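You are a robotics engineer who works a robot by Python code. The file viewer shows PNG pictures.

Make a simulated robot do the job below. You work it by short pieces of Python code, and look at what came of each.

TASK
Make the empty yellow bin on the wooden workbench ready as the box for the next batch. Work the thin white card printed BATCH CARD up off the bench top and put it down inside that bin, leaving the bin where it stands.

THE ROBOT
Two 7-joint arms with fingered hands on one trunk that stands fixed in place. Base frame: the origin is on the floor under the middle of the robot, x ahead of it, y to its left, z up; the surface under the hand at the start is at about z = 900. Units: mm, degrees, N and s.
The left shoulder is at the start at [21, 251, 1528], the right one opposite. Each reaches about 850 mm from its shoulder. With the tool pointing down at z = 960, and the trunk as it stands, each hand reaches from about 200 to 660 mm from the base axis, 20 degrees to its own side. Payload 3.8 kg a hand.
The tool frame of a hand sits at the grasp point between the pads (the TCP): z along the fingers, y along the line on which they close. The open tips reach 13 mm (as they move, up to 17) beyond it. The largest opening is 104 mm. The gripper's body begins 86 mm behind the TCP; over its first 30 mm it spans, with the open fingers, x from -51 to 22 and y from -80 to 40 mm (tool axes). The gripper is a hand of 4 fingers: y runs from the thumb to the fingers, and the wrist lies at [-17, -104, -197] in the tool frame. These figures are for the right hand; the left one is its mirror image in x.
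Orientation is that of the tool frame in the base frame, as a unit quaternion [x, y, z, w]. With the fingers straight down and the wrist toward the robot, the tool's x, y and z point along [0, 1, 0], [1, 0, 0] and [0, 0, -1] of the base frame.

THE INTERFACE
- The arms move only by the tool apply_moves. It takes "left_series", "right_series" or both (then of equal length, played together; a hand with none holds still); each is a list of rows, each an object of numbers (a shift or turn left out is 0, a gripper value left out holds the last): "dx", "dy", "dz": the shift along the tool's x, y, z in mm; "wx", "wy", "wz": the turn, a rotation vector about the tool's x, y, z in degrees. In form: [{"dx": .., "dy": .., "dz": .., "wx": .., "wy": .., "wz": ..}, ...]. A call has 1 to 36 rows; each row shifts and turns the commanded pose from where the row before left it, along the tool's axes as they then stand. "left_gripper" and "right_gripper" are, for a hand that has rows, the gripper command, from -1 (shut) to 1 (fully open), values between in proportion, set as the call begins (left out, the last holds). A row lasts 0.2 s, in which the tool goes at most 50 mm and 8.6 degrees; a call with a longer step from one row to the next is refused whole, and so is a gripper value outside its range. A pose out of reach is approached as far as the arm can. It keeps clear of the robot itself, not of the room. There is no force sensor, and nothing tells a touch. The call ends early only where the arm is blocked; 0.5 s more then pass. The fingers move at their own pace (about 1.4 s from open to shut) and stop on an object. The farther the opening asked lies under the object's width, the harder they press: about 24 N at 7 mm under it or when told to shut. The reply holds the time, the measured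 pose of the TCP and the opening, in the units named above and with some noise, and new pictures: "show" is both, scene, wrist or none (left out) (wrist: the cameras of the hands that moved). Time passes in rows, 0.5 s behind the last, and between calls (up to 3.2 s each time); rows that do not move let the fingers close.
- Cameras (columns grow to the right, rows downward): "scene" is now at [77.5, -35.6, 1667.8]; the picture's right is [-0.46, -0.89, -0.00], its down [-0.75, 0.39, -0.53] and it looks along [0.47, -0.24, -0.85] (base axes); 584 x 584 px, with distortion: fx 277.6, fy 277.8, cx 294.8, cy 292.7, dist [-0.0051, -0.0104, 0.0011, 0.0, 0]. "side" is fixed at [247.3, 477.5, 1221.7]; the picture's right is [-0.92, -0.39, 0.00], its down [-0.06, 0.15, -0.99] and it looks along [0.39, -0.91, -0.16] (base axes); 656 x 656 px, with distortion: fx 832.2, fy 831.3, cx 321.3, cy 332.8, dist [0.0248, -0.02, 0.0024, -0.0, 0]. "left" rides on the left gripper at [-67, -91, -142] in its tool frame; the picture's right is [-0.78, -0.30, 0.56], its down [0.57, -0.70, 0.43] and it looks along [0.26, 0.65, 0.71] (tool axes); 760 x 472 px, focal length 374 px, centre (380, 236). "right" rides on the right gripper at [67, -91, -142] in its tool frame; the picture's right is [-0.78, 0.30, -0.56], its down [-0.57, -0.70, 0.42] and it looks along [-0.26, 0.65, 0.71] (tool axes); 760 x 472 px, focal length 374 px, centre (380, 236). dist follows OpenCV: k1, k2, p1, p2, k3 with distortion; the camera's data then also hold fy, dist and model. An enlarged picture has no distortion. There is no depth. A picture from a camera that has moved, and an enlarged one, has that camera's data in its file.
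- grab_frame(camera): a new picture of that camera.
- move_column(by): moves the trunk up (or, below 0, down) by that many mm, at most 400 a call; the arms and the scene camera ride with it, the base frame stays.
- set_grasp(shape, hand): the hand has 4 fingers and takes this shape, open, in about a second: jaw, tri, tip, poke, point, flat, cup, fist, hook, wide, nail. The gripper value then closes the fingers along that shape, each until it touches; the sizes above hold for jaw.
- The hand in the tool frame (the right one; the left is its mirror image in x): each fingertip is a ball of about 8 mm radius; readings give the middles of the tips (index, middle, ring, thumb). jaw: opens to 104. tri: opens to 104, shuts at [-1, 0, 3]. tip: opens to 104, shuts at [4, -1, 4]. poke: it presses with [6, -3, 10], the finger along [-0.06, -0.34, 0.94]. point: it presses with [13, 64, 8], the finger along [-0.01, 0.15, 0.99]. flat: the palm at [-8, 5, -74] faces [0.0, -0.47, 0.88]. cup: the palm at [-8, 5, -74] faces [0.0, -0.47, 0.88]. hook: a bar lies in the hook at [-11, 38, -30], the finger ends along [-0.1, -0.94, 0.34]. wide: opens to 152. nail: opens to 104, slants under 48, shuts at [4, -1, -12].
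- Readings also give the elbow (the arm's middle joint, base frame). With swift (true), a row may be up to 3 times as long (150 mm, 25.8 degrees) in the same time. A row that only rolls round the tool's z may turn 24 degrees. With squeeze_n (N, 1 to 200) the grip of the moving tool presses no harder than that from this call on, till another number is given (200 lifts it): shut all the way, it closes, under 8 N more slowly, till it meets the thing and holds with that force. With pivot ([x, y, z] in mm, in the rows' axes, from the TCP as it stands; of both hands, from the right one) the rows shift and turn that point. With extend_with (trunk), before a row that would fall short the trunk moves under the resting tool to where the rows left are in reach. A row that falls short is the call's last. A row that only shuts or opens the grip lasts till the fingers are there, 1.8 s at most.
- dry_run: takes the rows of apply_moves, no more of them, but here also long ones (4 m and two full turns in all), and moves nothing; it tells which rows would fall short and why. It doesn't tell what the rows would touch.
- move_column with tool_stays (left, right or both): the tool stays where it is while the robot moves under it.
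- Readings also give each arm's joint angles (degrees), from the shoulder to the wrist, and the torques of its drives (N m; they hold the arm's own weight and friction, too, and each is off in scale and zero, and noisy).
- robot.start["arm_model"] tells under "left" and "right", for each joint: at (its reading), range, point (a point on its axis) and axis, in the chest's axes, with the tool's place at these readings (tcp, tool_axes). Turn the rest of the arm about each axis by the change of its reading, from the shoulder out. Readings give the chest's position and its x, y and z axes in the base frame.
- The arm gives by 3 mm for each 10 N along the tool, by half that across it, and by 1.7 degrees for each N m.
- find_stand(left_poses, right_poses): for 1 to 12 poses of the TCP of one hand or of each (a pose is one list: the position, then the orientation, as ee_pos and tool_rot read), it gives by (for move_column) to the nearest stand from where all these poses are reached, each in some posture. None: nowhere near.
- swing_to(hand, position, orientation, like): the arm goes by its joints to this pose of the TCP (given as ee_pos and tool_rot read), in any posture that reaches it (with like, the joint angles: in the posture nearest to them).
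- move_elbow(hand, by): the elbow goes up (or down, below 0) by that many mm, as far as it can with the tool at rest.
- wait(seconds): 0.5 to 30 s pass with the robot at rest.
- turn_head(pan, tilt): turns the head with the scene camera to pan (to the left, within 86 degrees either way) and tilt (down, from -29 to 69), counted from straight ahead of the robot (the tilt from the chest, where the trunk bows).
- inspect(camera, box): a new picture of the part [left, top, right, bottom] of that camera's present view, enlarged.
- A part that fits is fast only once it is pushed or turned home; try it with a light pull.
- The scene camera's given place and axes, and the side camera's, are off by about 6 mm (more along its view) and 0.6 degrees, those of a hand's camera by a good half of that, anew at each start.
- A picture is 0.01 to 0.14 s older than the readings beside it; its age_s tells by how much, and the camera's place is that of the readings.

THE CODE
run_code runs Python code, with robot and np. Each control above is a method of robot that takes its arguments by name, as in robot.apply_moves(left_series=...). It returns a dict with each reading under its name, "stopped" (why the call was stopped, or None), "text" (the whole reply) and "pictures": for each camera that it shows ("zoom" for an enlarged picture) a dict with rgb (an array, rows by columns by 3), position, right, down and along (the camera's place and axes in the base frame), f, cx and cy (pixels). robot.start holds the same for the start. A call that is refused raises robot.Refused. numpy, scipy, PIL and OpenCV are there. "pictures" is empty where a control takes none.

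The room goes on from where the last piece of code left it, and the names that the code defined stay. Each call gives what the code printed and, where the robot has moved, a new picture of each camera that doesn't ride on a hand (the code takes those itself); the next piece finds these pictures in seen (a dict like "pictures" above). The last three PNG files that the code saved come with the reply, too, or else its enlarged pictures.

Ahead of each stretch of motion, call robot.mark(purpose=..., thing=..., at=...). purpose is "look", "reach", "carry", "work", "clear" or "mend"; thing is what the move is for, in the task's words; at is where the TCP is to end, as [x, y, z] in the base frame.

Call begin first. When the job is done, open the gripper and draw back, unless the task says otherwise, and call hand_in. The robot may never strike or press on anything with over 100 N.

Request:
begin()

```text
The code runs in /workdir/runs/start0.
t: 0.0
left_ee_pos: [366.4, 8.5, 1236.6]
left_tool_rot: [0.707, 0.707, 0.001, -0.002]
left_gripper_width: 103.8
left_shape: jaw
left_fingertips: [[-12.2, 59.2, 3.3], [11.1, 60.4, 4.1], [35.2, 60.6, -0.7], [0.1, -60.1, 0.4]]
left_joint angles: [21.4, -0.6, -49.7, 124.8, -13.5, -114.4, 42.9]
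left_joint torques: [8.61, -5.07, 1.4, 5.35, -0.46, 0.63, 0.08]
left_elbow: [154.7, 221.4, 1235.2]
right_ee_pos: [361.1, -428.2, 1163.4]
right_tool_rot: [0.708, 0.707, 0.0, 0.0]
right_gripper_width: 103.6
right_shape: jaw
right_fingertips: [[11.5, 58.8, 3.1], [-11.0, 60.3, 4.7], [-35.2, 58.8, 0.0], [0.1, -59.7, 0.8]]
right_joint angles: [-34.1, 68.9, 12.7, 123.7, 41.1, -49.6, 36.4]
right_joint torques: [2.36, 6.24, 5.21, 2.83, -0.29, 0.71, 0.1]
right_elbow: [-13.9, -554.9, 1419.9]
trunk travel left (down, up): [-678.0, 79.0]
chest position: [2.2, -2.3, 1527.0]
chest axes: [[1.0, 0.0, -0.003], [0.0, 1.0, 0.0015], [0.003, -0.0015, 1.0]]
head pan, tilt: [-27.2, 57.8]
at 0 s; pictures: scene, side
```

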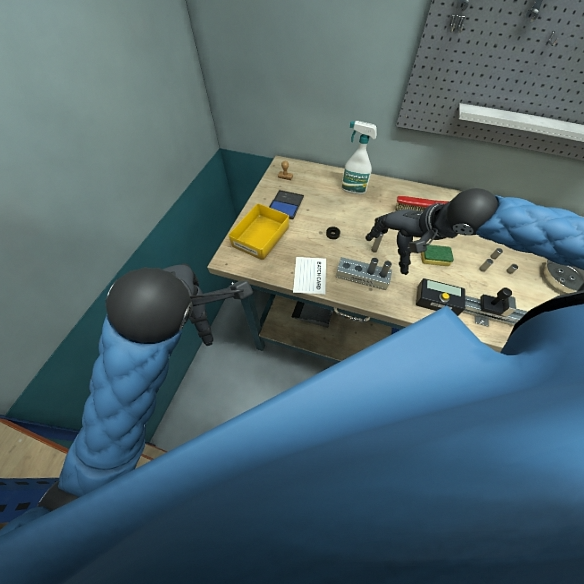

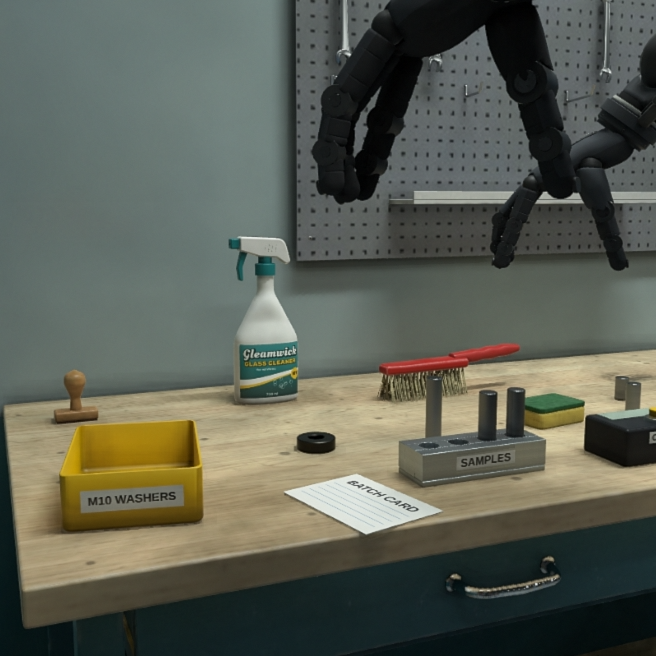

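```python
import json
print({k:v for k,v in robot.start.items() if k not in('pictures','text')})
for k,p in robot.start['pictures'].items():
    print(k,{a:b for a,b in p.items() if a!='rgb'})
z1=robot.inspect(camera='scene',box=[200,180,400,330])
z2=robot.inspect(camera='side',box=[260,420,480,580])
z3=robot.inspect(camera='side',box=[0,380,260,640])
for z in (z1,z2,z3):
    print({a:b for a,b in z['pictures']['zoom'].items() if a!='rgb'}, z['pictures']['zoom']['rgb'].shape)
```

```text
{'stopped': None, 't': 0.0, 'left_ee_pos': [366.4, 8.5, 1236.6], 'left_tool_rot': [0.707, 0.707, 0.001, -0.002], 'left_gripper_width': 103.8, 'left_shape': 'jaw', 'left_fingertips': [[-12.2, 59.2, 3.3], [11.1, 60.4, 4.1], [35.2, 60.6, -0.7], [0.1, -60.1, 0.4]], 'left_joint angles': [21.4, -0.6, -49.7, 124.8, -13.5, -114.4, 42.9], 'left_joint torques': [8.61, -5.07, 1.4, 5.35, -0.46, 0.63, 0.08], 'left_elbow': [154.7, 221.4, 1235.2], 'right_ee_pos': [361.1, -428.2, 1163.4], 'right_tool_rot': [0.708, 0.707, 0.0, 0.0], 'right_gripper_width': 103.6, 'right_shape': 'jaw', 'right_fingertips': [[11.5, 58.8, 3.1], [-11.0, 60.3, 4.7], [-35.2, 58.8, 0.0], [0.1, -59.7, 0.8]], 'right_joint angles': [-34.1, 68.9, 12.7, 123.7, 41.1, -49.6, 36.4], 'right_joint torques': [2.36, 6.24, 5.21, 2.83, -0.29, 0.71, 0.1], 'right_elbow': [-13.9, -554.9, 1419.9], 'trunk travel left (down, up)': [-678.0, 79.0], 'chest position': [2.2, -2.3, 1527.0], 'chest axes': [[1.0, 0.0, -0.003], [0.0, 1.0, 0.0015], [0.003, -0.0015, 1.0]], 'head pan, tilt': [-27.2, 57.8], 'arm_model': {'left': {'at': [21.42, -0.65, -49.69, 124.84, -13.52, -114.41, 42.89], 'range': [[-66.0, 170.0], [-23.0, 147.0], [-147.0, 147.0], [2.0, 144.0], [-164.0, 164.0], [-115.0, 115.0], [-172.0, 172.0]], 'point': [[17.6, 184.0, 0.5], [17.6, 253.0, 0.4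], [53.1, 251.8, -89.5], [153.6, 226.3, -292.2], [199.4, 154.3, -240.8], [256.5, 29.2, -92.3], [289.7, 29.1, -136.1]], 'axis': [[0.0, -1.0, 0.0015], [0.9304, 0.0006, 0.3666], [-0.3666, 0.0127, 0.9303], [-0.7122, -0.6473, -0.2718], [-0.2819, 0.6183, -0.7337], [-0.5421, -0.7336, -0.4099], [-0.6043, 0.0014, 0.7967]], 'slides': [False, False, False, False, False, False, False], 'tcp': [361.5, 12.0, -288.5], 'tool_axes': [[-0.0002, 1.0, -0.0019], [1.0, 0.0002, 0.0031], [0.0031, -0.0019, -1.0]]}, 'right': {'at': [-34.05, 68.87, 12.67, 123.74, 41.13, -49.57, 36.44], 'range': [[-66.0, 170.0], [-23.0, 147.0], [-147.0, 147.0], [2.0, 144.0], [-164.0, 164.0], [-115.0, 115.0], [-172.0, 172.0]], 'point': [[17.6, -179.3, 1.1], [17.6, -248.3, 1.2], [-1.8, -338.6, -27.6], [-20.0, -551.5, -105.8], [74.0, -532.8, -133.3], [252.1, -441.3, -163.0], [285.4, -441.4, -206.8]], 'axis': [[0.0, -1.0, 0.0015], [-0.8294, 0.0009, 0.5587], [-0.2014, -0.9332, -0.2975], [0.3265, -0.3503, 0.8779], [0.8798, 0.4521, -0.1468], [0.4731, -0.8035, 0.3614], [0.6051, -0.0018, -0.7961]], 'slides': [False, False, False, False, False, False, False], 'tcp': [357.3, -424.9, -359.1], 'tool_axes': [[-0.0003, 1.0, -0.0024], [1.0, 0.0003, 0.0042], [0.0042, -0.0024, -1.0]]}}}
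scene {'position': array([  77.5,  -35.6, 1667.8]), 'right': array([-4.567e-01, -8.896e-01, -7.000e-04]), 'down': array([-0.7532,  0.3871, -0.5318]), 'along': array([ 0.4734, -0.2424, -0.8468]), 'f': 277.6, 'cx': 294.8, 'cy': 292.7, 'fy': 277.8, 'dist': array([-0.0051, -0.0104,  0.0011,  0.    ,  0.    ]), 'model': 'radial', 'age_s': 0.022}
right {'position': array([ 269.4, -361. , 1305.3]), 'right': array([ 0.2983, -0.7764,  0.5551]), 'down': array([-0.7024, -0.5724, -0.4232]), 'along': array([ 0.6464, -0.2637, -0.7161]), 'f': 374.2, 'cx': 380.0, 'cy': 236.0, 'age_s': 0.041}
left {'position': array([ 275.1,  -60.2, 1379.6]), 'right': array([-0.2984, -0.7752, -0.5569]), 'down': array([-0.7025,  0.5734, -0.4217]), 'along': array([ 0.6462,  0.2654, -0.7156]), 'f': 374.2, 'cx': 380.0, 'cy': 236.0, 'age_s': 0.036}
side {'position': array([ 247.3,  477.5, 1221.7]), 'right': array([-0.9197, -0.3925,  0.    ]), 'down': array([-0.0624,  0.1461, -0.9873]), 'along': array([ 0.3875, -0.9081, -0.1589]), 'f': 832.2, 'cx': 321.3, 'cy': 332.8, 'fy': 831.3, 'dist': array([ 0.0248, -0.02  ,  0.0024, -0.    ,  0.    ]), 'model': 'radial', 'age_s': 0.042}
{'position': array([  77.5,  -35.6, 1667.8]), 'right': array([-4.567e-01, -8.896e-01, -7.000e-04]), 'down': array([-0.7532,  0.3871, -0.5318]), 'along': array([ 0.4734, -0.2424, -0.8468]), 'f': 807.7, 'cx': 276.7, 'cy': 402.2, 'age_s': 0.022} (584, 584, 3)
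{'position': array([ 247.3,  477.5, 1221.7]), 'right': array([-0.9197, -0.3925,  0.    ]), 'down': array([-0.0624,  0.1461, -0.9873]), 'along': array([ 0.3875, -0.9081, -0.1589]), 'f': 2484.8, 'cx': 182.9, 'cy': -169.9, 'age_s': 0.042} (656, 656, 3)
{'position': array([ 247.3,  477.5, 1221.7]), 'right': array([-0.9197, -0.3925,  0.    ]), 'down': array([-0.0624,  0.1461, -0.9873]), 'along': array([ 0.3875, -0.9081, -0.1589]), 'f': 2106.8, 'cx': 810.4, 'cy': -118.4, 'age_s': 0.042} (656, 656, 3)
at 0 s; pictures: 002_zoom.png, 003_zoom.png, 004_zoom.png
```

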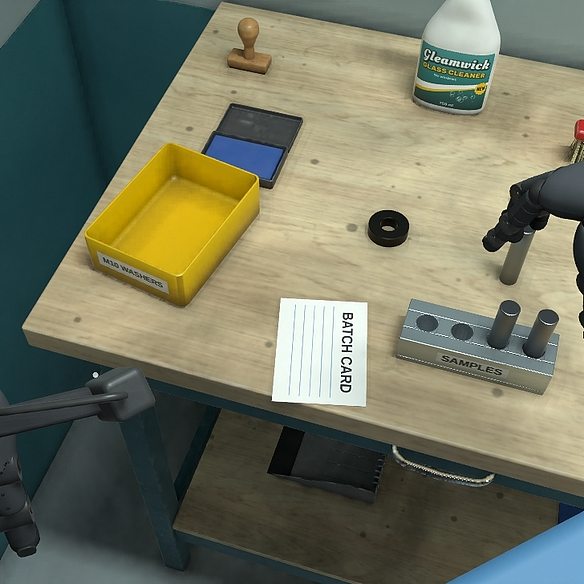

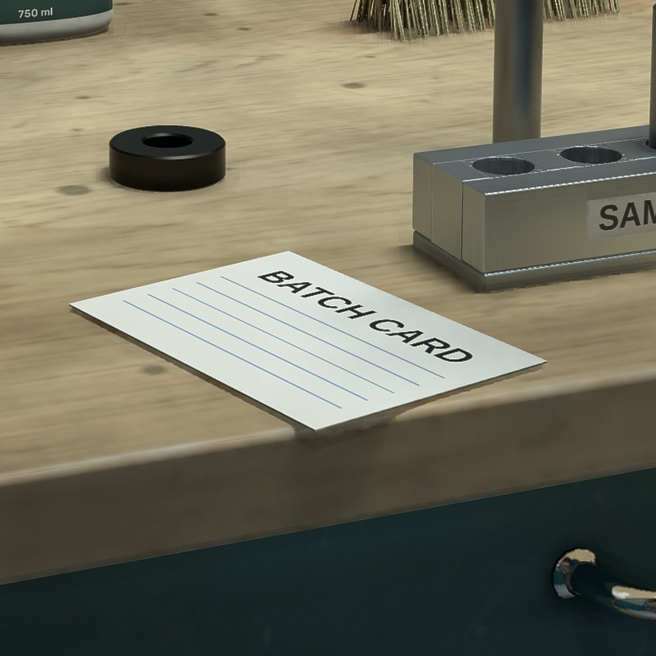

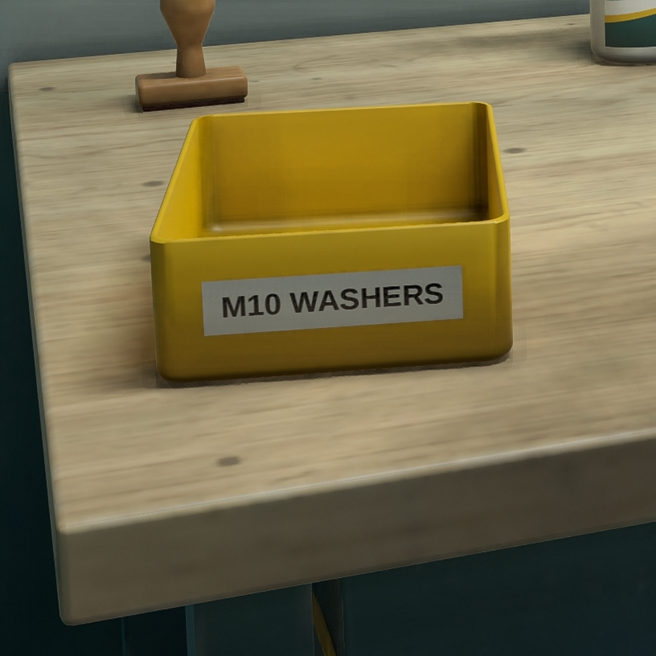

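```python
import cv2
from PIL import Image
from scipy.spatial.transform import Rotation as Rot
np.set_printoptions(precision=1,suppress=True,linewidth=150)
def ray(p,u,v):
    x=(u-p['cx'])/p['f']; y=(v-p['cy'])/p.get('fy',p['f'])
    if 'dist' in p:
        K=np.array([[p['f'],0,p['cx']],[0,p.get('fy',p['f']),p['cy']],[0,0,1]])
        x,y=cv2.undistortPoints(np.array([[[u,v]]],float),K,np.array(p['dist'],float))[0,0]
    d=x*np.array(p['right'])+y*np.array(p['down'])+np.array(p['along'])
    return np.array(p['position'],float),d/np.linalg.norm(d)
def onz(p,u,v,z):
    o,d=ray(p,u,v); return o+d*(z-o[2])/d[2]
def tri(*rs):
    A=np.zeros((3,3));b=np.zeros(3)
    for o,d in rs:
        M=np.eye(3)-np.outer(d,d);A+=M;b+=M@o
    x=np.linalg.solve(A,b)
    return x,[round(float(np.linalg.norm(np.cross(x-o,d))),1) for o,d in rs]
def proj(p,X):
    d=np.array(X,float)-p['position']
    x=d@p['right']/(d@p['along']);y=d@p['down']/(d@p['along'])
    if 'dist' in p:
        k1,k2,p1,p2,k3=p['dist'];r2=x*x+y*y;s=1+k1*r2+k2*r2*r2
        x,y=x*s+2*p1*x*y+p2*(r2+2*x*x),y*s+p1*(r2+2*y*y)+2*p2*x*y
    return np.array([p['cx']+p['f']*x,p['cy']+p.get('fy',p['f'])*y])
Z1,Z2,Z3=[z['pictures']['zoom'] for z in (z1,z2,z3)]
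sc=[(280,298),(367,302),(365,406),(272,401)]
sd=[(69,305),(290,251),(547,362),(317,430)]
for a,b in zip(sc,sd):
    print(tri(ray(Z1,*a),ray(Z2,*b)), onz(Z1,*a,900),onz(Z2,*b,900))
print('bin')
for a,b in zip([(85,234),(168,143),(260,177),(183,277)],[(152,240),(195,116),(490,102),(508,219)]):
    print(tri(ray(Z1,*a),ray(Z3,*b)))
print('corner',tri(ray(Z1,22,327),ray(Z3,60,530)))
print('back corner',tri(ray(Z1,222,3),ray(Z3,10,64)))
print('washer',tri(ray(Z1,388,223),ray(Z2,167,141)))
for k in ('left','right'):
    Image.fromarray(robot.start['pictures'][k]['rgb']).save(f'{k}0.png')
```

```text
(array([ 639. , -328.6,  897.3]), [1.3, 1.3]) [ 638.6 -327.6  900. ] [ 633.9 -320.5  900. ]
(array([ 584.9, -420.2,  897.1]), [1.4, 1.4]) [ 584.6 -418.9  900. ] [ 580.  -410.5  900. ]
(array([ 457.8, -342. ,  897.2]), [0.6, 0.6]) [ 457.1 -341.   900. ] [ 455.3 -334.3  900. ]
(array([ 511.2, -252. ,  897.7]), [0.5, 0.5]) [ 510.6 -251.4  900. ] [ 508.7 -246.5  900. ]
bin
(array([ 791.4, -144.2,  955.1]), [1.1, 1.1])
(array([ 894.7, -296.1,  954.9]), [1.2, 1.2])
(array([ 781.9, -374.4,  954.7]), [2.2, 2.2])
(array([ 677.6, -221.6,  954.3]), [0.3, 0.3])
corner (array([741.5, -34.2, 895.2]), [1.9, 1.9])
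back corner (array([1238.1, -531.4,  892.5]), [2.0, 2.0])
washer (array([ 675.5, -503.9,  910.2]), [1.9, 1.9])
at 0 s; pictures: left0.png, right0.png
```

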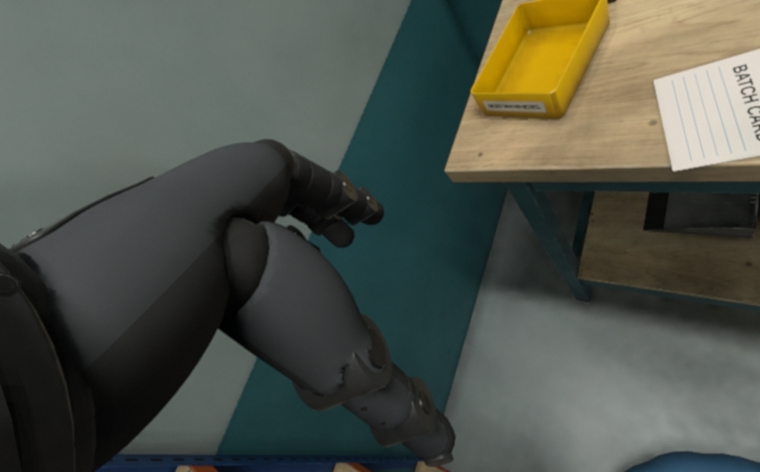

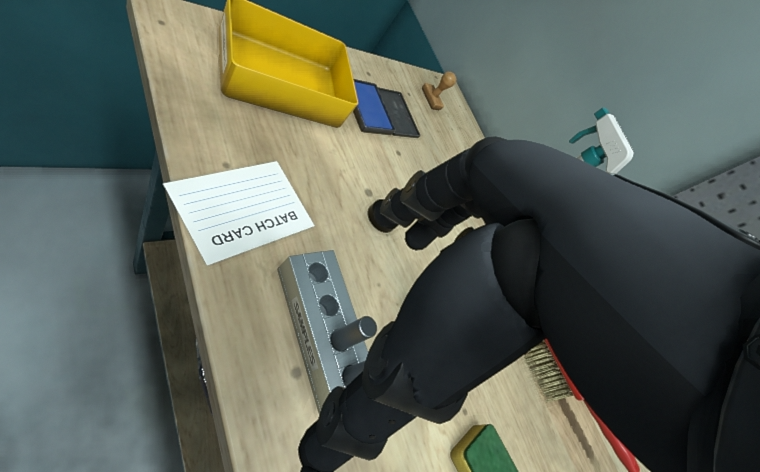

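```python
PR=robot.start['pictures']['right'];PL=robot.start['pictures']['left']
for a,b,c in zip(sc,sd,[(277,161),(314,226),(208,264),(164,184)]):
    print(tri(ray(Z1,*a),ray(Z2,*b),ray(PR,*c)), onz(PR,*c,898))
print('edge')
for uv in [(22,327),(150,365),(270,399),(420,440),(580,483)]: print(onz(Z1,*uv,897))
for uv in [(0,478),(300,425),(655,372)]: print(onz(Z2,*uv,897))
def ori(yaw,pitch,roll=0):
    # tool z: heading yaw, pitched down by pitch; roll 0 = fingers on top (y up)
    a,p=np.radians([yaw,pitch])
    z=np.array([np.cos(a)*np.cos(p),np.sin(a)*np.cos(p),-np.sin(p)])
    y=np.array([np.cos(a)*np.sin(p),np.sin(a)*np.sin(p),np.cos(p)])
    x=np.cross(y,z)
    return Rot.from_matrix(np.c_[x,y,z])*Rot.from_euler('z',roll,degrees=True)
def pose(p,R): return [float(v) for v in p]+[float(v) for v in R.as_quat()]
def fs(*ps,hand='right'):
    try:
        r=robot.find_stand(**{hand+'_poses':list(ps)}); return r['text']
    except robot.Refused as e: return 'refused '+str(e)
print(ori(0,90).as_quat())
for roll in (0,180):
    for pit in (0,20):
        print('grip',roll,pit,fs(pose([455,-270,898],ori(-32,pit,roll))))
    for pit in (30,45,60):
        print('bin',roll,pit,fs(pose([775,-243,985],ori(-56,pit,roll))))
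```

```text
(array([ 638. , -327.7,  897.4]), [2.0, 0.7, 1.4]) [ 635.7 -327.4  898. ]
(array([ 583.3, -418.6,  897.4]), [2.7, 0.4, 2.2]) [ 580.2 -417.6  898. ]
(array([ 456.7, -341. ,  897.6]), [1.5, 0.3, 1.6]) [ 454.9 -340.6  898. ]
(array([ 509.9, -251.2,  898. ]), [1.7, 0.5, 2.0]) [ 507.6 -251.   898. ]
edge
[742.4 -33.6 897. ]
[ 621.  -148.7  897. ]
[ 515.7 -251.5  897. ]
[ 393.2 -373.4  897. ]
[ 271.5 -496.   897. ]
[ 589.6 -178.5  897. ]
[ 517.7 -254.9  897. ]
[ 420.1 -347.5  897. ]
[0.7 0.7 0.  0. ]
grip 0 0 by: -300.0
grip 0 20 by: -300.0
bin 0 30 by: -600.0
bin 0 45 by: -600.0
bin 0 60 by: -600.0
grip 180 0 by: -200.0
grip 180 20 by: -100.0
bin 180 30 by: None
bin 180 45 by: None
bin 180 60 by: None
at 0 s; pictures: scene, side
```

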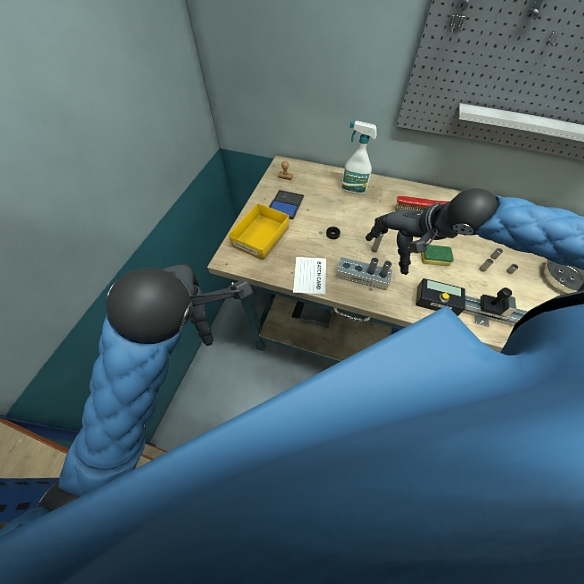

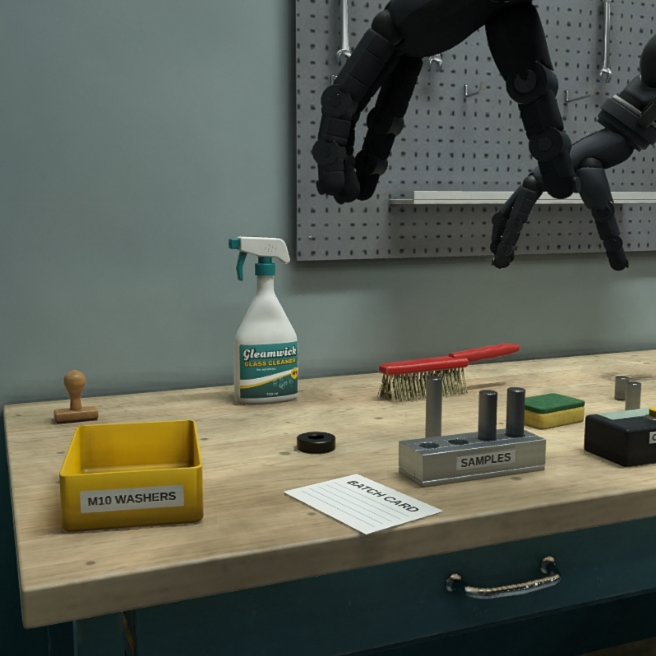

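```python
BC=np.array([786.4,-259.1])
for roll in (0,180):
  for yaw in (-56,-45,-35,-25,-10,10,34):
    out=[]
    for pit in (15,30,45,60):
        a=np.radians(yaw)
        p=np.r_[BC-25*np.array([np.cos(a),np.sin(a)]),975]
        out.append(fs(pose(p,ori(yaw,pit,roll))))
    print(roll,yaw,out)
for yaw in (-56,0,34):
    print('left',yaw,[fs(pose([770,-240,975],ori(yaw,pit,0)),hand='left') for pit in (15,45)])
print(robot.find_stand(right_poses=[pose([775,-243,985],ori(-56,30,0))]))
```

```text
0 -56 ['by: -600.0', 'by: -600.0', 'by: -600.0', 'by: -600.0']
0 -45 ['by: -600.0', 'by: -600.0', 'by: -600.0', 'by: -600.0']
0 -35 ['by: -500.0', 'by: -500.0', 'by: -500.0', 'by: -600.0']
0 -25 ['by: -500.0', 'by: -500.0', 'by: -400.0', 'by: -500.0']
0 -10 ['by: -500.0', 'by: -400.0', 'by: -400.0', 'by: -400.0']
0 10 ['by: -500.0', 'by: -400.0', 'by: -400.0', 'by: -500.0']
0 34 ['by: -600.0', 'by: -600.0', 'by: -600.0', 'by: -600.0']
180 -56 ['by: None', 'by: None', 'by: None', 'by: None']
180 -45 ['by: -600.0', 'by: None', 'by: None', 'by: None']
180 -35 ['by: -600.0', 'by: -600.0', 'by: None', 'by: None']
180 -25 ['by: -600.0', 'by: -600.0', 'by: None', 'by: None']
180 -10 ['by: -600.0', 'by: -600.0', 'by: None', 'by: None']
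180 10 ['by: -500.0', 'by: -600.0', 'by: None', 'by: None']
180 34 ['by: -600.0', 'by: -600.0', 'by: None', 'by: None']
left -56 ['by: -600.0', 'by: None']
left 0 ['by: None', 'by: None']
left 34 ['by: None', 'by: None']
{'stopped': None, 'text': 'by: -600.0', 'by': -600.0, 'pictures': {}}
at 0 s; pictures: scene, side
```

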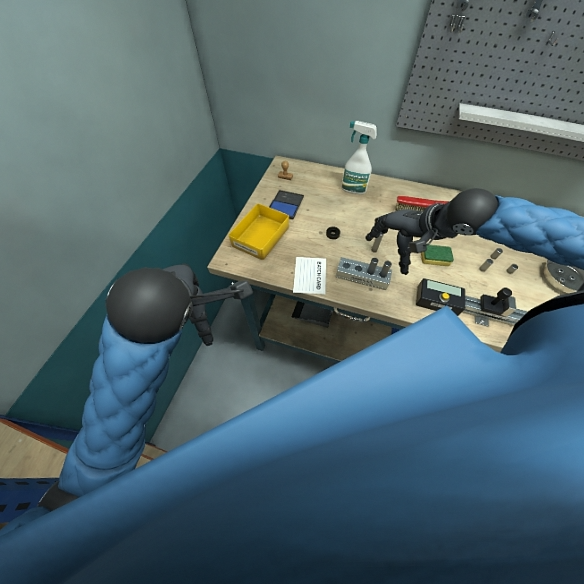

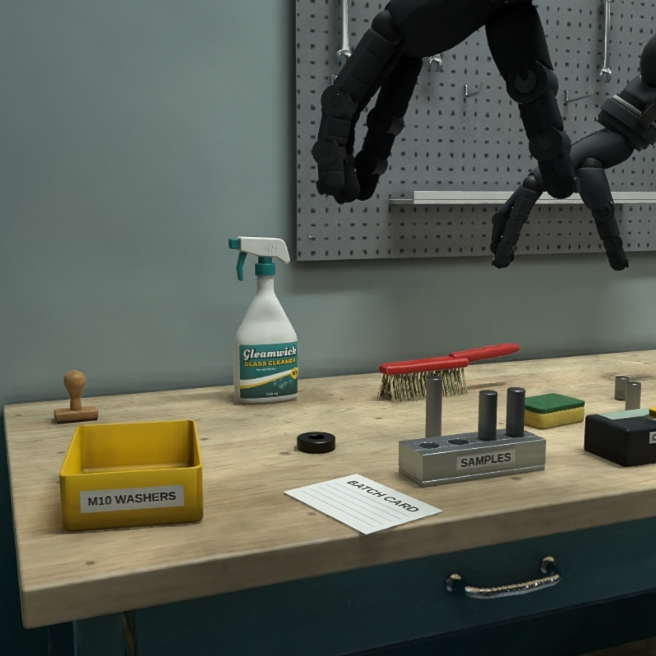

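```python
import time
AM=robot.start['arm_model']['right']
def fk_chest(q,am=AM):
    R=np.eye(3);t=np.zeros(3);pts=[]
    for i in range(7):
        a=np.array(am['axis'][i]);a=a/np.linalg.norm(a);p=np.array(am['point'][i])
        pts.append(R@p+t)
        Ri=Rot.from_rotvec(a*np.radians(q[i]-am['at'][i])).as_matrix()
        t=R@(p-Ri@p)+t;R=R@Ri
    return R@np.array(am['tcp'])+t,R@np.array(am['tool_axes']).T,pts
p,R,pts=fk_chest(AM['at']);print(p,R.T@(pts[5]-p),R.T@(pts[6]-p),np.linalg.norm(pts[3]-pts[1]),np.linalg.norm(pts[5]-pts[3]))
q=list(AM['at']);q[3]=2;_,_,pp=fk_chest(q);print('max',np.linalg.norm(pp[5]-pp[1]))
t0=time.time()
WR=np.array([-17,-104,-197.])
for zw in (1300,1200,1100,1000,900):
    R=ori(0,35)
    out=[]
    for xw in range(500,780,20):
        p=np.array([xw,-250,zw])-R.apply(WR)
        out.append((xw,robot.find_stand(right_poses=[pose(p,R)])['by']))
        if out[-1][1] is None: break
    print(zw,out,time.time()-t0)
```

```text
[ 357.3 -424.9 -359.1] [ -16.8 -104.4 -196.5] [ -16.8  -71.3 -152.6] 323.7174694081245 299.08910043664247
max 620.9161631661578
1300 [(500, -100.0), (520, -200.0), (540, -300.0), (560, -300.0), (580, -300.0), (600, -300.0), (620, -300.0), (640, -400.0), (660, None)] 1.0787122249603271
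1200 [(500, -200.0), (520, -300.0), (540, -300.0), (560, -400.0), (580, -500.0), (600, -500.0), (620, -500.0), (640, -500.0), (660, -500.0), (680, None)] 2.3247313499450684
1100 [(500, -300.0), (520, -300.0), (540, -400.0), (560, -400.0), (580, -500.0), (600, -500.0), (620, -600.0), (640, -600.0), (660, -600.0), (680, -600.0), (700, -600.0), (720, -600.0), (740, None)] 3.925607204437256
1000 [(500, -400.0), (520, -400.0), (540, -400.0), (560, -400.0), (580, -500.0), (600, -500.0), (620, -600.0), (640, -600.0), (660, -600.0), (680, -600.0), (700, -600.0), (720, -600.0), (740, -600.0), (760, None)] 5.659824848175049
900 [(500, -400.0), (520, -400.0), (540, -500.0), (560, -500.0), (580, -500.0), (600, -500.0), (620, -600.0), (640, -600.0), (660, -600.0), (680, -600.0), (700, -600.0), (720, -600.0), (740, -600.0), (760, None)] 7.409597635269165
at 0 s; pictures: scene, side
```

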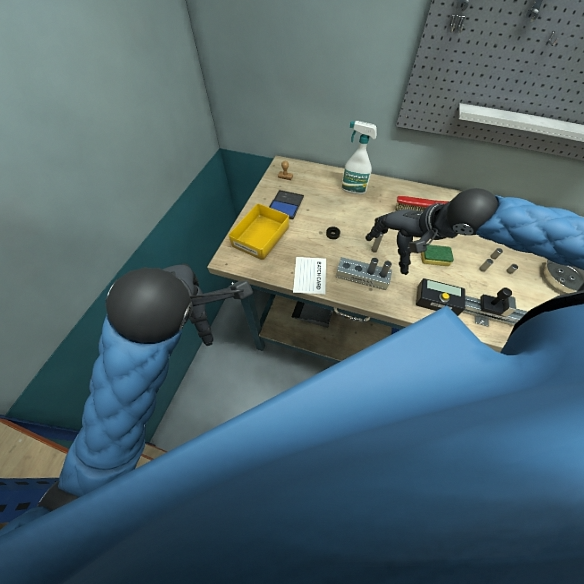

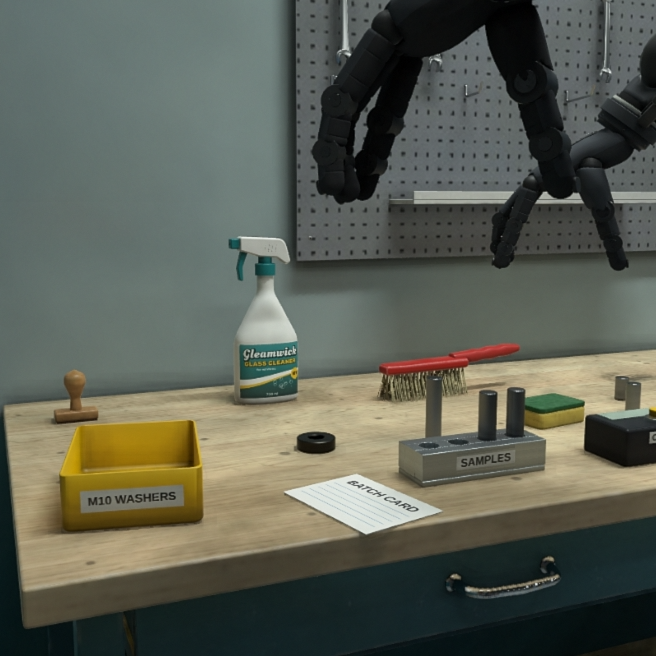

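```python
za=robot.inspect(camera='scene',box=[0,380,200,580])
zb=robot.inspect(camera='left',box=[100,300,520,472])
zc=robot.inspect(camera='side',box=[290,0,656,300])
print(fs(pose([503,-307,880],ori(-31.6,60)),pose([450,-276,898],ori(-31.6,5))))
print(fs(pose([503,-307,880],ori(-31.6,60)),pose([450,-276,898],ori(-31.6,5)),pose([775,-243,985],ori(-56,35,0))))
```

```text
by: -300.0
by: None
at 0 s; pictures: scene, side, 141_zoom.png, 142_zoom.png, 143_zoom.png
```

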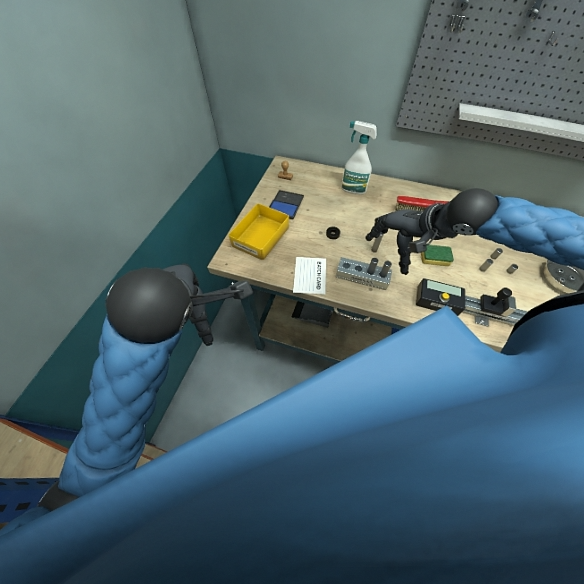

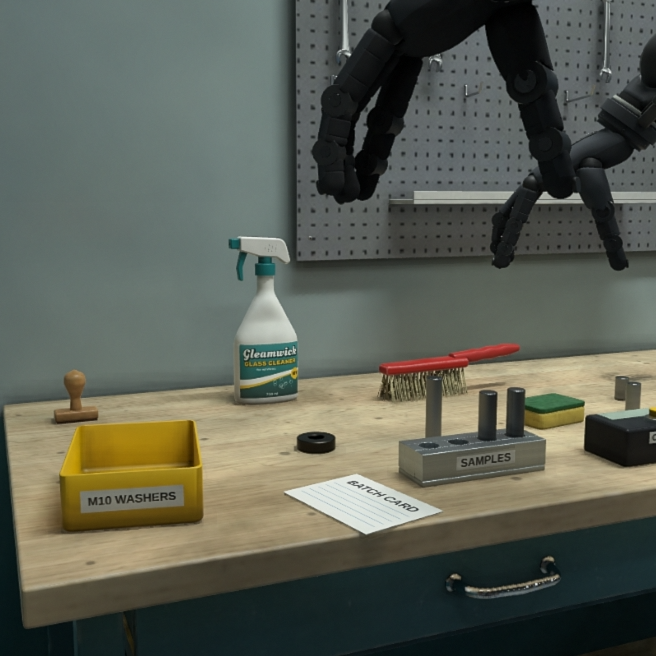

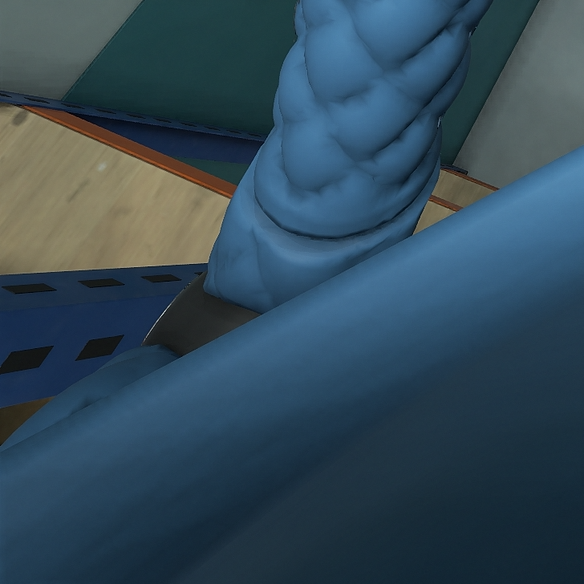

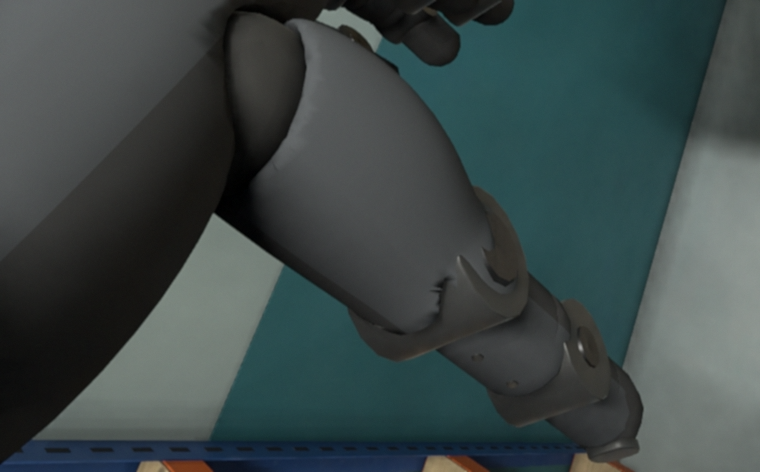

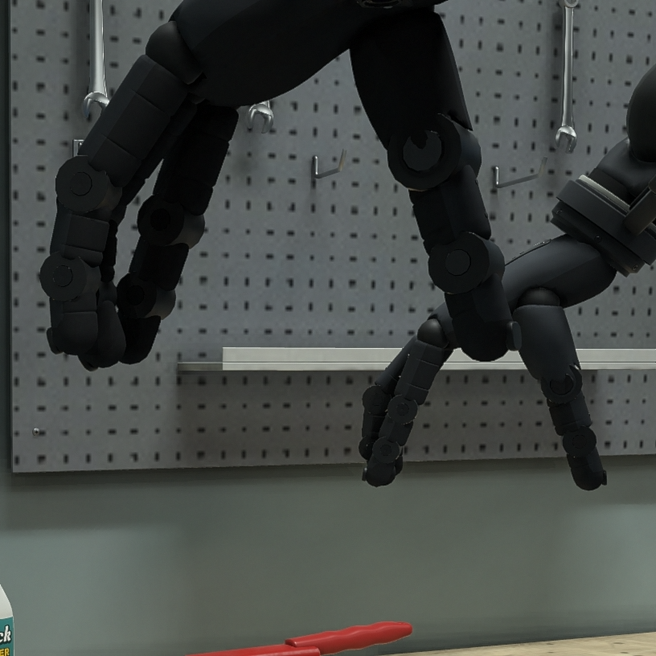

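```python
ZA=za['pictures']['zoom'];ZB=zb['pictures']['zoom']
print('far post foot',onz(ZA,462,170,0))
def az(p,u,v):
    o,d=ray(p,u,v);return round(float(np.degrees(np.arctan2(d[1],d[0]))),1),round(float(np.degrees(np.arcsin(d[2]))),1)
for uv in [(0,93),(0,103),(260,137),(260,160),(35,110),(235,187),(0,275),(0,298),(0,405),(205,265),(145,345),(440,170),(500,190)]: print(uv,az(ZA,*uv))
for uv in [(20,441),(20,462),(550,441),(550,452),(160,461),(445,456),(585,455)]: print('L',uv,az(ZB,*uv))
for z in (1000,900,800):print(z,onz(ZA,35,110,z),onz(ZA,235,187,z))
for z in (150,):print(z,onz(ZA,440,170,z),onz(ZA,500,190,z))
print('wall base',onz(ZA,465,150,0),onz(ZA,540,0,0))
PS=robot.start['pictures']['scene']
print(onz(PS,155,430,0),onz(PS,213,325,0),onz(PL,447,440,0),onz(PL,500,200,0))
print(tri(ray(ZA,35,110),ray(ZB,165,461)))
```

```text
far post foot [508.8 587.5   0. ]
(0, 93) (55.0, -42.8)
(0, 103) (55.6, -43.0)
(260, 137) (55.2, -54.3)
(260, 160) (57.1, -54.8)
(35, 110) (55.7, -44.4)
(235, 187) (59.5, -54.2)
(0, 275) (65.6, -46.4)
(0, 298) (66.9, -46.8)
(0, 405) (73.1, -48.1)
(205, 265) (65.7, -54.2)
(145, 345) (71.1, -52.7)
(440, 170) (55.7, -64.3)
(500, 190) (57.4, -68.2)
L (20, 441) (68.8, -24.3)
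L (20, 462) (70.0, -24.7)
L (550, 441) (68.6, -59.3)
L (550, 452) (69.9, -59.3)
L (160, 461) (70.1, -32.6)
L (445, 456) (70.2, -51.7)
L (585, 455) (70.4, -61.8)
1000 [ 461.6  527.6 1000. ] [ 321.8  379.8 1000. ]
900 [519.2 611.9 900. ] [358.4 442.  900. ]
800 [576.7 696.2 800. ] [395.  504.2 800. ]
150 [488.7 567.8 150. ] [405.5 476.3 150. ]
wall base [542.8 574.2   0. ] [774.5 354.7   0. ]
[574.8 564.4   0. ] [1033.1   83.4    0. ] [552.  519.5   0. ] [1274.  -122.2    0. ]
(array([505.8, 587.2, 932. ]), [4.4, 4.4])
at 0 s; pictures: none, as the robot has not moved
```

```python
def height_at(p,u,v,dist):
    o,d=ray(p,u,v);return o+d*dist/np.linalg.norm(d[:2])
df=np.linalg.norm(np.array([508,587])-PL['position'][:2])
hs=[height_at(ZB,u,v,df)[2] for u,v in [(53,450),(117,449),(179,449),(235,448),(286,448)]]
print('far holes',np.array(hs),np.diff(hs))
pitch=-np.mean(np.diff(hs))
for holes in ([(29,289),(101,283),(161,277)],[(25,360),(99,347)]):
    t=np.array([height_at(ZA,u,v,1)[2] for u,v in holes])
    D=pitch/-np.mean(np.diff(t));print(D,height_at(ZA,*holes[0],D))
AL=robot.start['arm_model']['left']
robot.inspect(camera='scene',box=[0,440,100,540]);
```

```text
far holes [1040.3  984.8  922.8  858.8  792. ] [-55.5 -62.  -64.  -66.9]
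599.6959297780775 [ 316.1  514.6 1010.4]
590.5767924070392 [ 272.  522. 1001.]
at 0 s; pictures: 147_zoom.png
```

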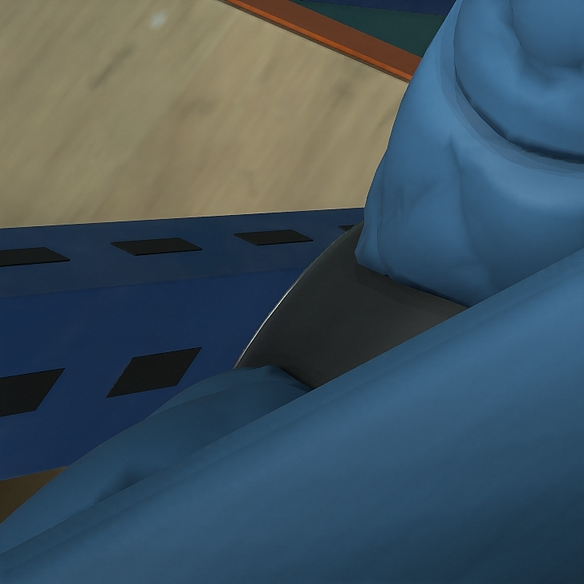

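```python
zd=robot.inspect(camera='left',box=[100,380,250,472])
ze=robot.inspect(camera='scene',box=[0,385,70,455])
```

```text
at 0 s; pictures: 148_zoom.png, 149_zoom.png
```

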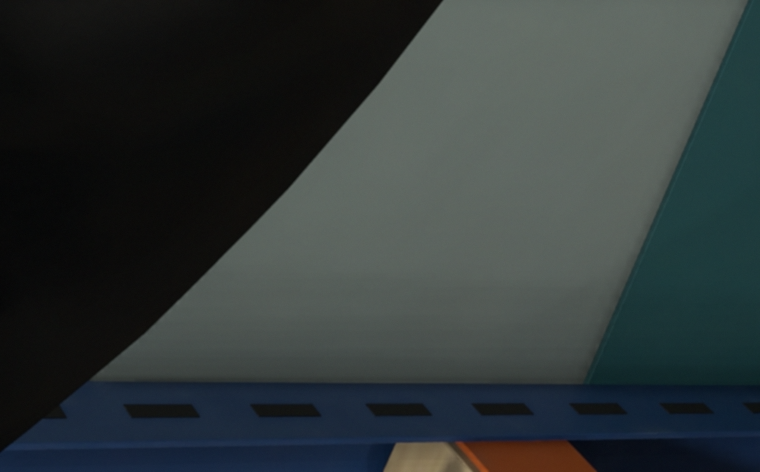

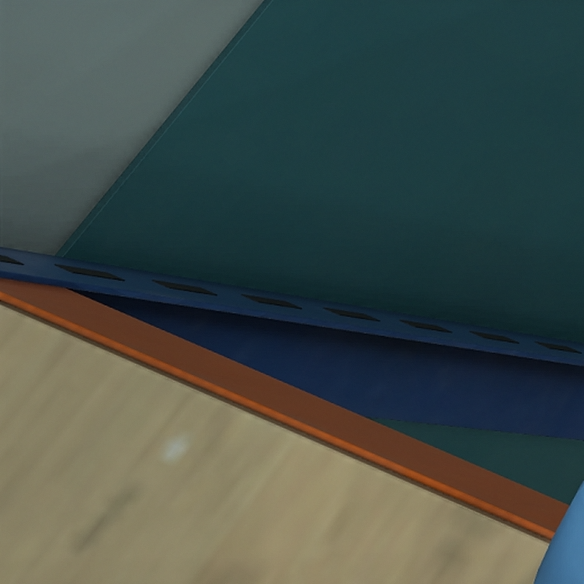

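```python
ZD=zd['pictures']['zoom'];ZE=ze['pictures']['zoom']
hs=[height_at(ZD,u,v,df)[2] for u,v in [(162,411),(286,410),(399,409),(503,409),(599,409),(687,408)]];print(np.diff(hs))
ds=np.linalg.norm(np.array([508,587])-PS['position'][:2])
hs2=[height_at(ZE,u,v,ds)[2] for u,v in [(90,274),(186,289),(273,302),(353,314),(427,326),(495,337)]];print(np.diff(hs2))
pitch=-np.mean(np.diff(hs))
for holes in ([(29,289),(101,283),(161,277)],[(25,360),(99,347)]):
    t=np.array([height_at(ZA,u,v,1)[2] for u,v in holes])
    D=pitch/-np.mean(np.diff(t));print(D,height_at(ZA,*holes[0],D))
```

```text
[-38.1 -38.  -38.2 -38.3 -38. ]
[-38.2 -37.6 -37.5 -37.8 -37.5]
368.18228376648375 [ 224.   302.2 1264.2]
362.5836050752817 [ 196.9  306.8 1258.4]
at 0 s; pictures: none, as the robot has not moved
```

```python
from scipy.optimize import least_squares
def chest(r):
    return np.array(r['chest position']),np.array(r['chest axes']).T
def ik(am,q0,p,R,C):
    c,A=C
    lo=np.array(am['range'])[:,0];hi=np.array(am['range'])[:,1]
    q0=np.clip(q0,lo+.01,hi-.01)
    def f(q):
        pp,RR,_=fk_chest(q,am)
        return np.r_[c+A@pp-p,Rot.from_matrix(A@RR@R.as_matrix().T).as_rotvec()*300,(q-q0)*0.02]
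    s=least_squares(f,q0,bounds=(lo,hi));return s.x,np.linalg.norm(s.fun[:6])
def elb(am,q,C): return C[0]+C[1]@fk_chest(q,am)[2][3]
C0=chest(robot.start)
q=np.array(AL['at'])
for dz in range(0,241,30):
    q,e=ik(AL,q,np.array([366.4,8.5,1236.6-dz]),ori(0,90),C0);print(dz,q,round(e,1),elb(AL,q,C0))
# bin pose for a skewed grip
def binR(pit,skew): return ori(-55.8,pit)*Rot.from_euler('y',skew,degrees=True)
for skew in (10,15,20,25):
    R=binR(40,skew)
    print(skew,R.apply([0,0,1]).round(2),fs(pose([775,-243,985],R)),fs(pose([503,-307,880],ori(-31.6,60)),pose([450,-276,898],ori(-31.6+skew,5)),pose([775,-243,985],R),pose([770,-235,1020],binR(20,skew))),
      np.linalg.norm(np.array([775,-243,985])+R.apply(WR)-[50,-250,1127]))
```

```text
0 [  21.7   -0.9  -49.5  124.   -13.3 -113.9   42.9] 0.0 [ 156.5  223.3 1235.5]
30 [  18.8    1.4  -50.5  121.9  -13.9 -108.5   44.8] 0.0 [ 141.3  235.4 1228. ]
60 [  16.3    3.3  -51.4  119.3  -14.5 -103.1   46.7] 0.0 [ 127.8  246.  1222.5]
90 [ 14.2   4.9 -52.2 116.1 -15.2 -97.7  48.7] 0.0 [ 116.2  254.8 1218.7]
120 [ 12.5   6.1 -52.9 112.5 -15.9 -92.4  50.7] 0.0 [ 106.5  261.5 1216. ]
150 [ 11.1   7.  -53.5 108.3 -16.7 -87.1  52.8] 0.0 [  98.8  266.2 1214.1]
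180 [ 10.1   7.4 -54.1 103.7 -17.7 -81.9  55. ] 0.0 [  92.9  268.6 1212.8]
210 [  9.4   7.5 -54.7  98.6 -18.7 -76.8  57.3] 0.0 [  88.9  268.8 1211.9]
240 [  9.    7.2 -55.2  92.9 -20.  -71.6  59.7] 0.0 [  86.5  266.7 1211.3]
10 [ 0.6 -0.5 -0.6] by: -600.0 by: -400.0 592.1969836147725
15 [ 0.6 -0.5 -0.6] by: -600.0 by: -400.0 578.7525609404761
20 [ 0.7 -0.4 -0.6] by: -500.0 by: -400.0 566.5333560274638
25 [ 0.7 -0.3 -0.6] by: -500.0 by: -400.0 555.7160461604639
at 0 s; pictures: scene, side
```

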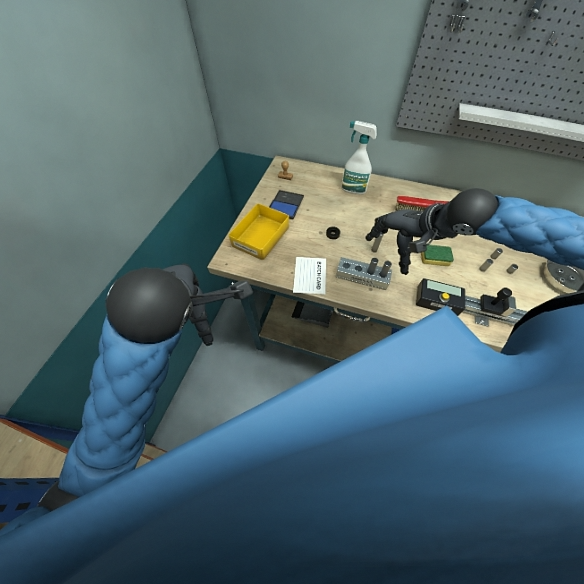

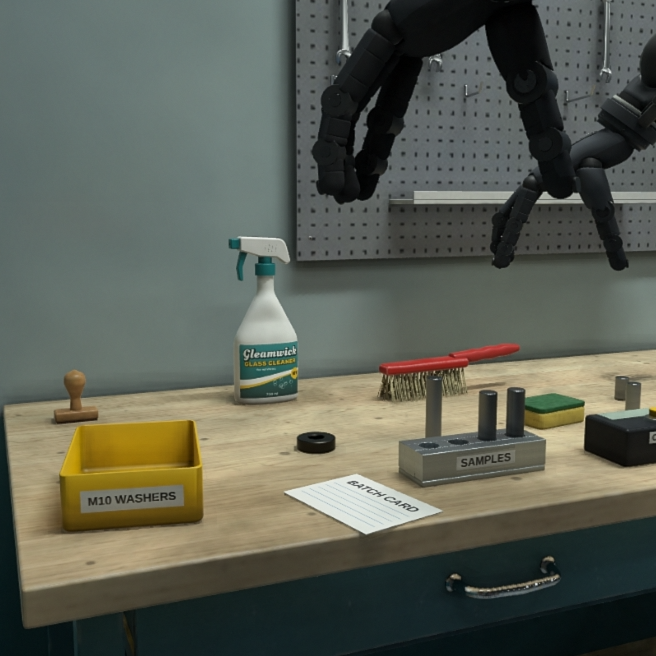

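```python
from scipy.spatial.transform import Slerp
from scipy.interpolate import PchipInterpolator
def getpose(r,h='right'): return np.array(r[h+'_ee_pos'],float),Rot.from_quat(r[h+'_tool_rot'])
CMD={h:getpose(robot.start,h) for h in('left','right')}
def rows_of(start,poses):
    p,R=start;out=[]
    for q,S in poses:
        d=R.inv().apply(q-p);w=(R.inv()*S).as_rotvec(degrees=True)
        out.append(dict(zip(('dx','dy','dz','wx','wy','wz'),[round(float(v),3) for v in np.r_[d,w]])));p,R=q,S
    return out
def path(start,ways,n=None,vmax=35,wmax=7,ease=0.6):
    W=[start]+[(np.array(p,float),R) for p,R in ways]
    seg=[max(np.linalg.norm(b[0]-a[0])/vmax,np.degrees((a[1].inv()*b[1]).magnitude())/wmax,1e-3) for a,b in zip(W,W[1:])]
    s=np.r_[0,np.cumsum(seg)]
    if n is None:n=max(2,int(np.ceil(s[-1]*(1+0.5*ease))))
    P=PchipInterpolator(s,[w[0] for w in W]);S=Slerp(s,Rot.concatenate([w[1] for w in W]))
    u=np.arange(1,n+1)/n;u=(1-ease)*u+ease*(3*u*u-2*u**3);u=np.clip(u*s[-1],0,s[-1])
    return [(P(t),S(t)) for t in u]
def show(r,h='right'):
    p,R=getpose(r,h);c=CMD[h]
    print(h,'t',r['t'],'stop',r['stopped'],'pos',p,'err',p-c[0],'rot err',(c[1].inv()*R).as_rotvec(degrees=True),'w',r[h+'_gripper_width'])
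    print('  q',r[h+'_joint angles'],'tau',r[h+'_joint torques'],'elbow',r[h+'_elbow'])
    print('  tips',r[h+'_fingertips'],'\n  tips base',(p+R.apply(np.array(r[h+'_fingertips']))).round(1).tolist(),'chest',r['chest position'])
def go(right=None,left=None,**kw):
    a={}
    if right is not None:a['right_series']=rows_of(CMD['right'],right)
    if left is not None:a['left_series']=rows_of(CMD['left'],left)
    r=robot.apply_moves(**a,**kw)
    for h,ps in(('right',right),('left',left)):
        if ps is not None: CMD[h]=ps[-1];show(r,h)
    return r
E0=np.array([515.7,-251.5]);EN=np.array([0.7007,-0.7135])
def inside(p): return (np.array(p)[...,:2]-E0)@EN
CC=np.array([547.0,-334.6]);CA=np.array([np.cos(np.radians(-31.6)),np.sin(np.radians(-31.6))])
RS=ori(-31.6,65);TIP=np.array([0.25,59.55,3.9])
tipxy=CC-3*CA
hover=np.r_[tipxy,898+8+75]-RS.apply(TIP)
print(hover,'thumb',hover+RS.apply([0,-60,1]),inside(hover+RS.apply([0,-60,1])),inside(tipxy))
pr=path(CMD['right'],[(hover,RS)],vmax=40)
pl=path(CMD['left'],[([315,8,1086],CMD['left'][1])],n=len(pr))
q=np.array(AM['at']);ql=np.array(AL['at'])
for a,b in zip(pr,pl):
    q,e=ik(AM,q,*a,C0);ql,el=ik(AL,ql,*b,C0);print(a[0],q,round(e,1),elb(AM,q,C0),elb(AL,ql,C0))
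print(robot.dry_run(right_series=rows_of(CMD['right'],pr),left_series=rows_of(CMD['left'],pl))['text'])
```

```text
[ 496.9 -304.1  959.4] thumb [ 451.  -275.8  933.1] -27.98886388853766 78.31175298000893
[ 369.9 -420.1 1150.1] [-26.   64.4   4.6 122.2  34.8 -51.4  38.3] 0.0 [ -13.9 -542.5 1391.8] [ 150.4  227.1 1232.4]
[ 383.5 -407.8 1129.8] [-19.5  56.9  -1.7 120.5  25.4 -53.8  40.1] 0.0 [ -11.7 -520.3 1351.5] [ 140.3  233.7 1227.7]
[ 400.3 -392.3 1104.5] [-14.8  47.9  -6.6 117.4  14.  -55.   42.1] 0.0 [  -7.8 -487.6 1309. ] [ 128.   241.6 1222.7]
[ 419.2 -375.1 1076.1] [-11.3  38.4 -10.2 112.3   1.5 -54.1  44.9] 0.0 [  -2.1 -446.8 1271.2] [ 115.   250.1 1218.3]
[ 438.8 -357.2 1046.7] [ -8.5  29.  -12.4 105.3 -11.7 -51.2  49.1] 0.0 [   6.  -401.4 1241.7] [ 102.3  258.3 1214.7]
[ 457.7 -339.9 1018.3] [ -5.7  20.3 -13.2  96.7 -25.3 -47.2  55.5] 0.0 [  17.6 -356.4 1221.9] [  91.   265.5 1212.2]
[ 474.6 -324.5  993. ] [ -2.7  13.3 -13.1  87.3 -39.  -43.4  64.6] 0.0 [  33.1 -318.1 1211.5] [  81.6  271.1 1210.6]
[ 488.1 -312.2  972.6] [  0.5   8.6 -13.4  78.2 -51.3 -41.5  75.4] 0.0 [  50.9 -292.2 1208.3] [  74.7  275.1 1209.6]
[ 496.9 -304.1  959.4] [  3.2   6.2 -14.2  71.3 -59.6 -41.4  84.1] 0.0 [  66.  -278.5 1208.6] [  70.4  277.4 1209.1]
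every row is in reach
left fingertips at the last pose, as now bent (base frame): [[372.0, -4.0, 1084.0], [373.0, 19.0, 1083.0], [373.0, 43.0, 1087.0], [253.0, 8.0, 1086.0]]
right fingertips at the last pose, as now bent (base frame): [[548.0, -322.0, 984.0], [537.0, -342.0, 983.0], [523.0, -361.0, 987.0], [449.0, -275.0, 935.0]]
at 0 s; pictures: scene, side
```

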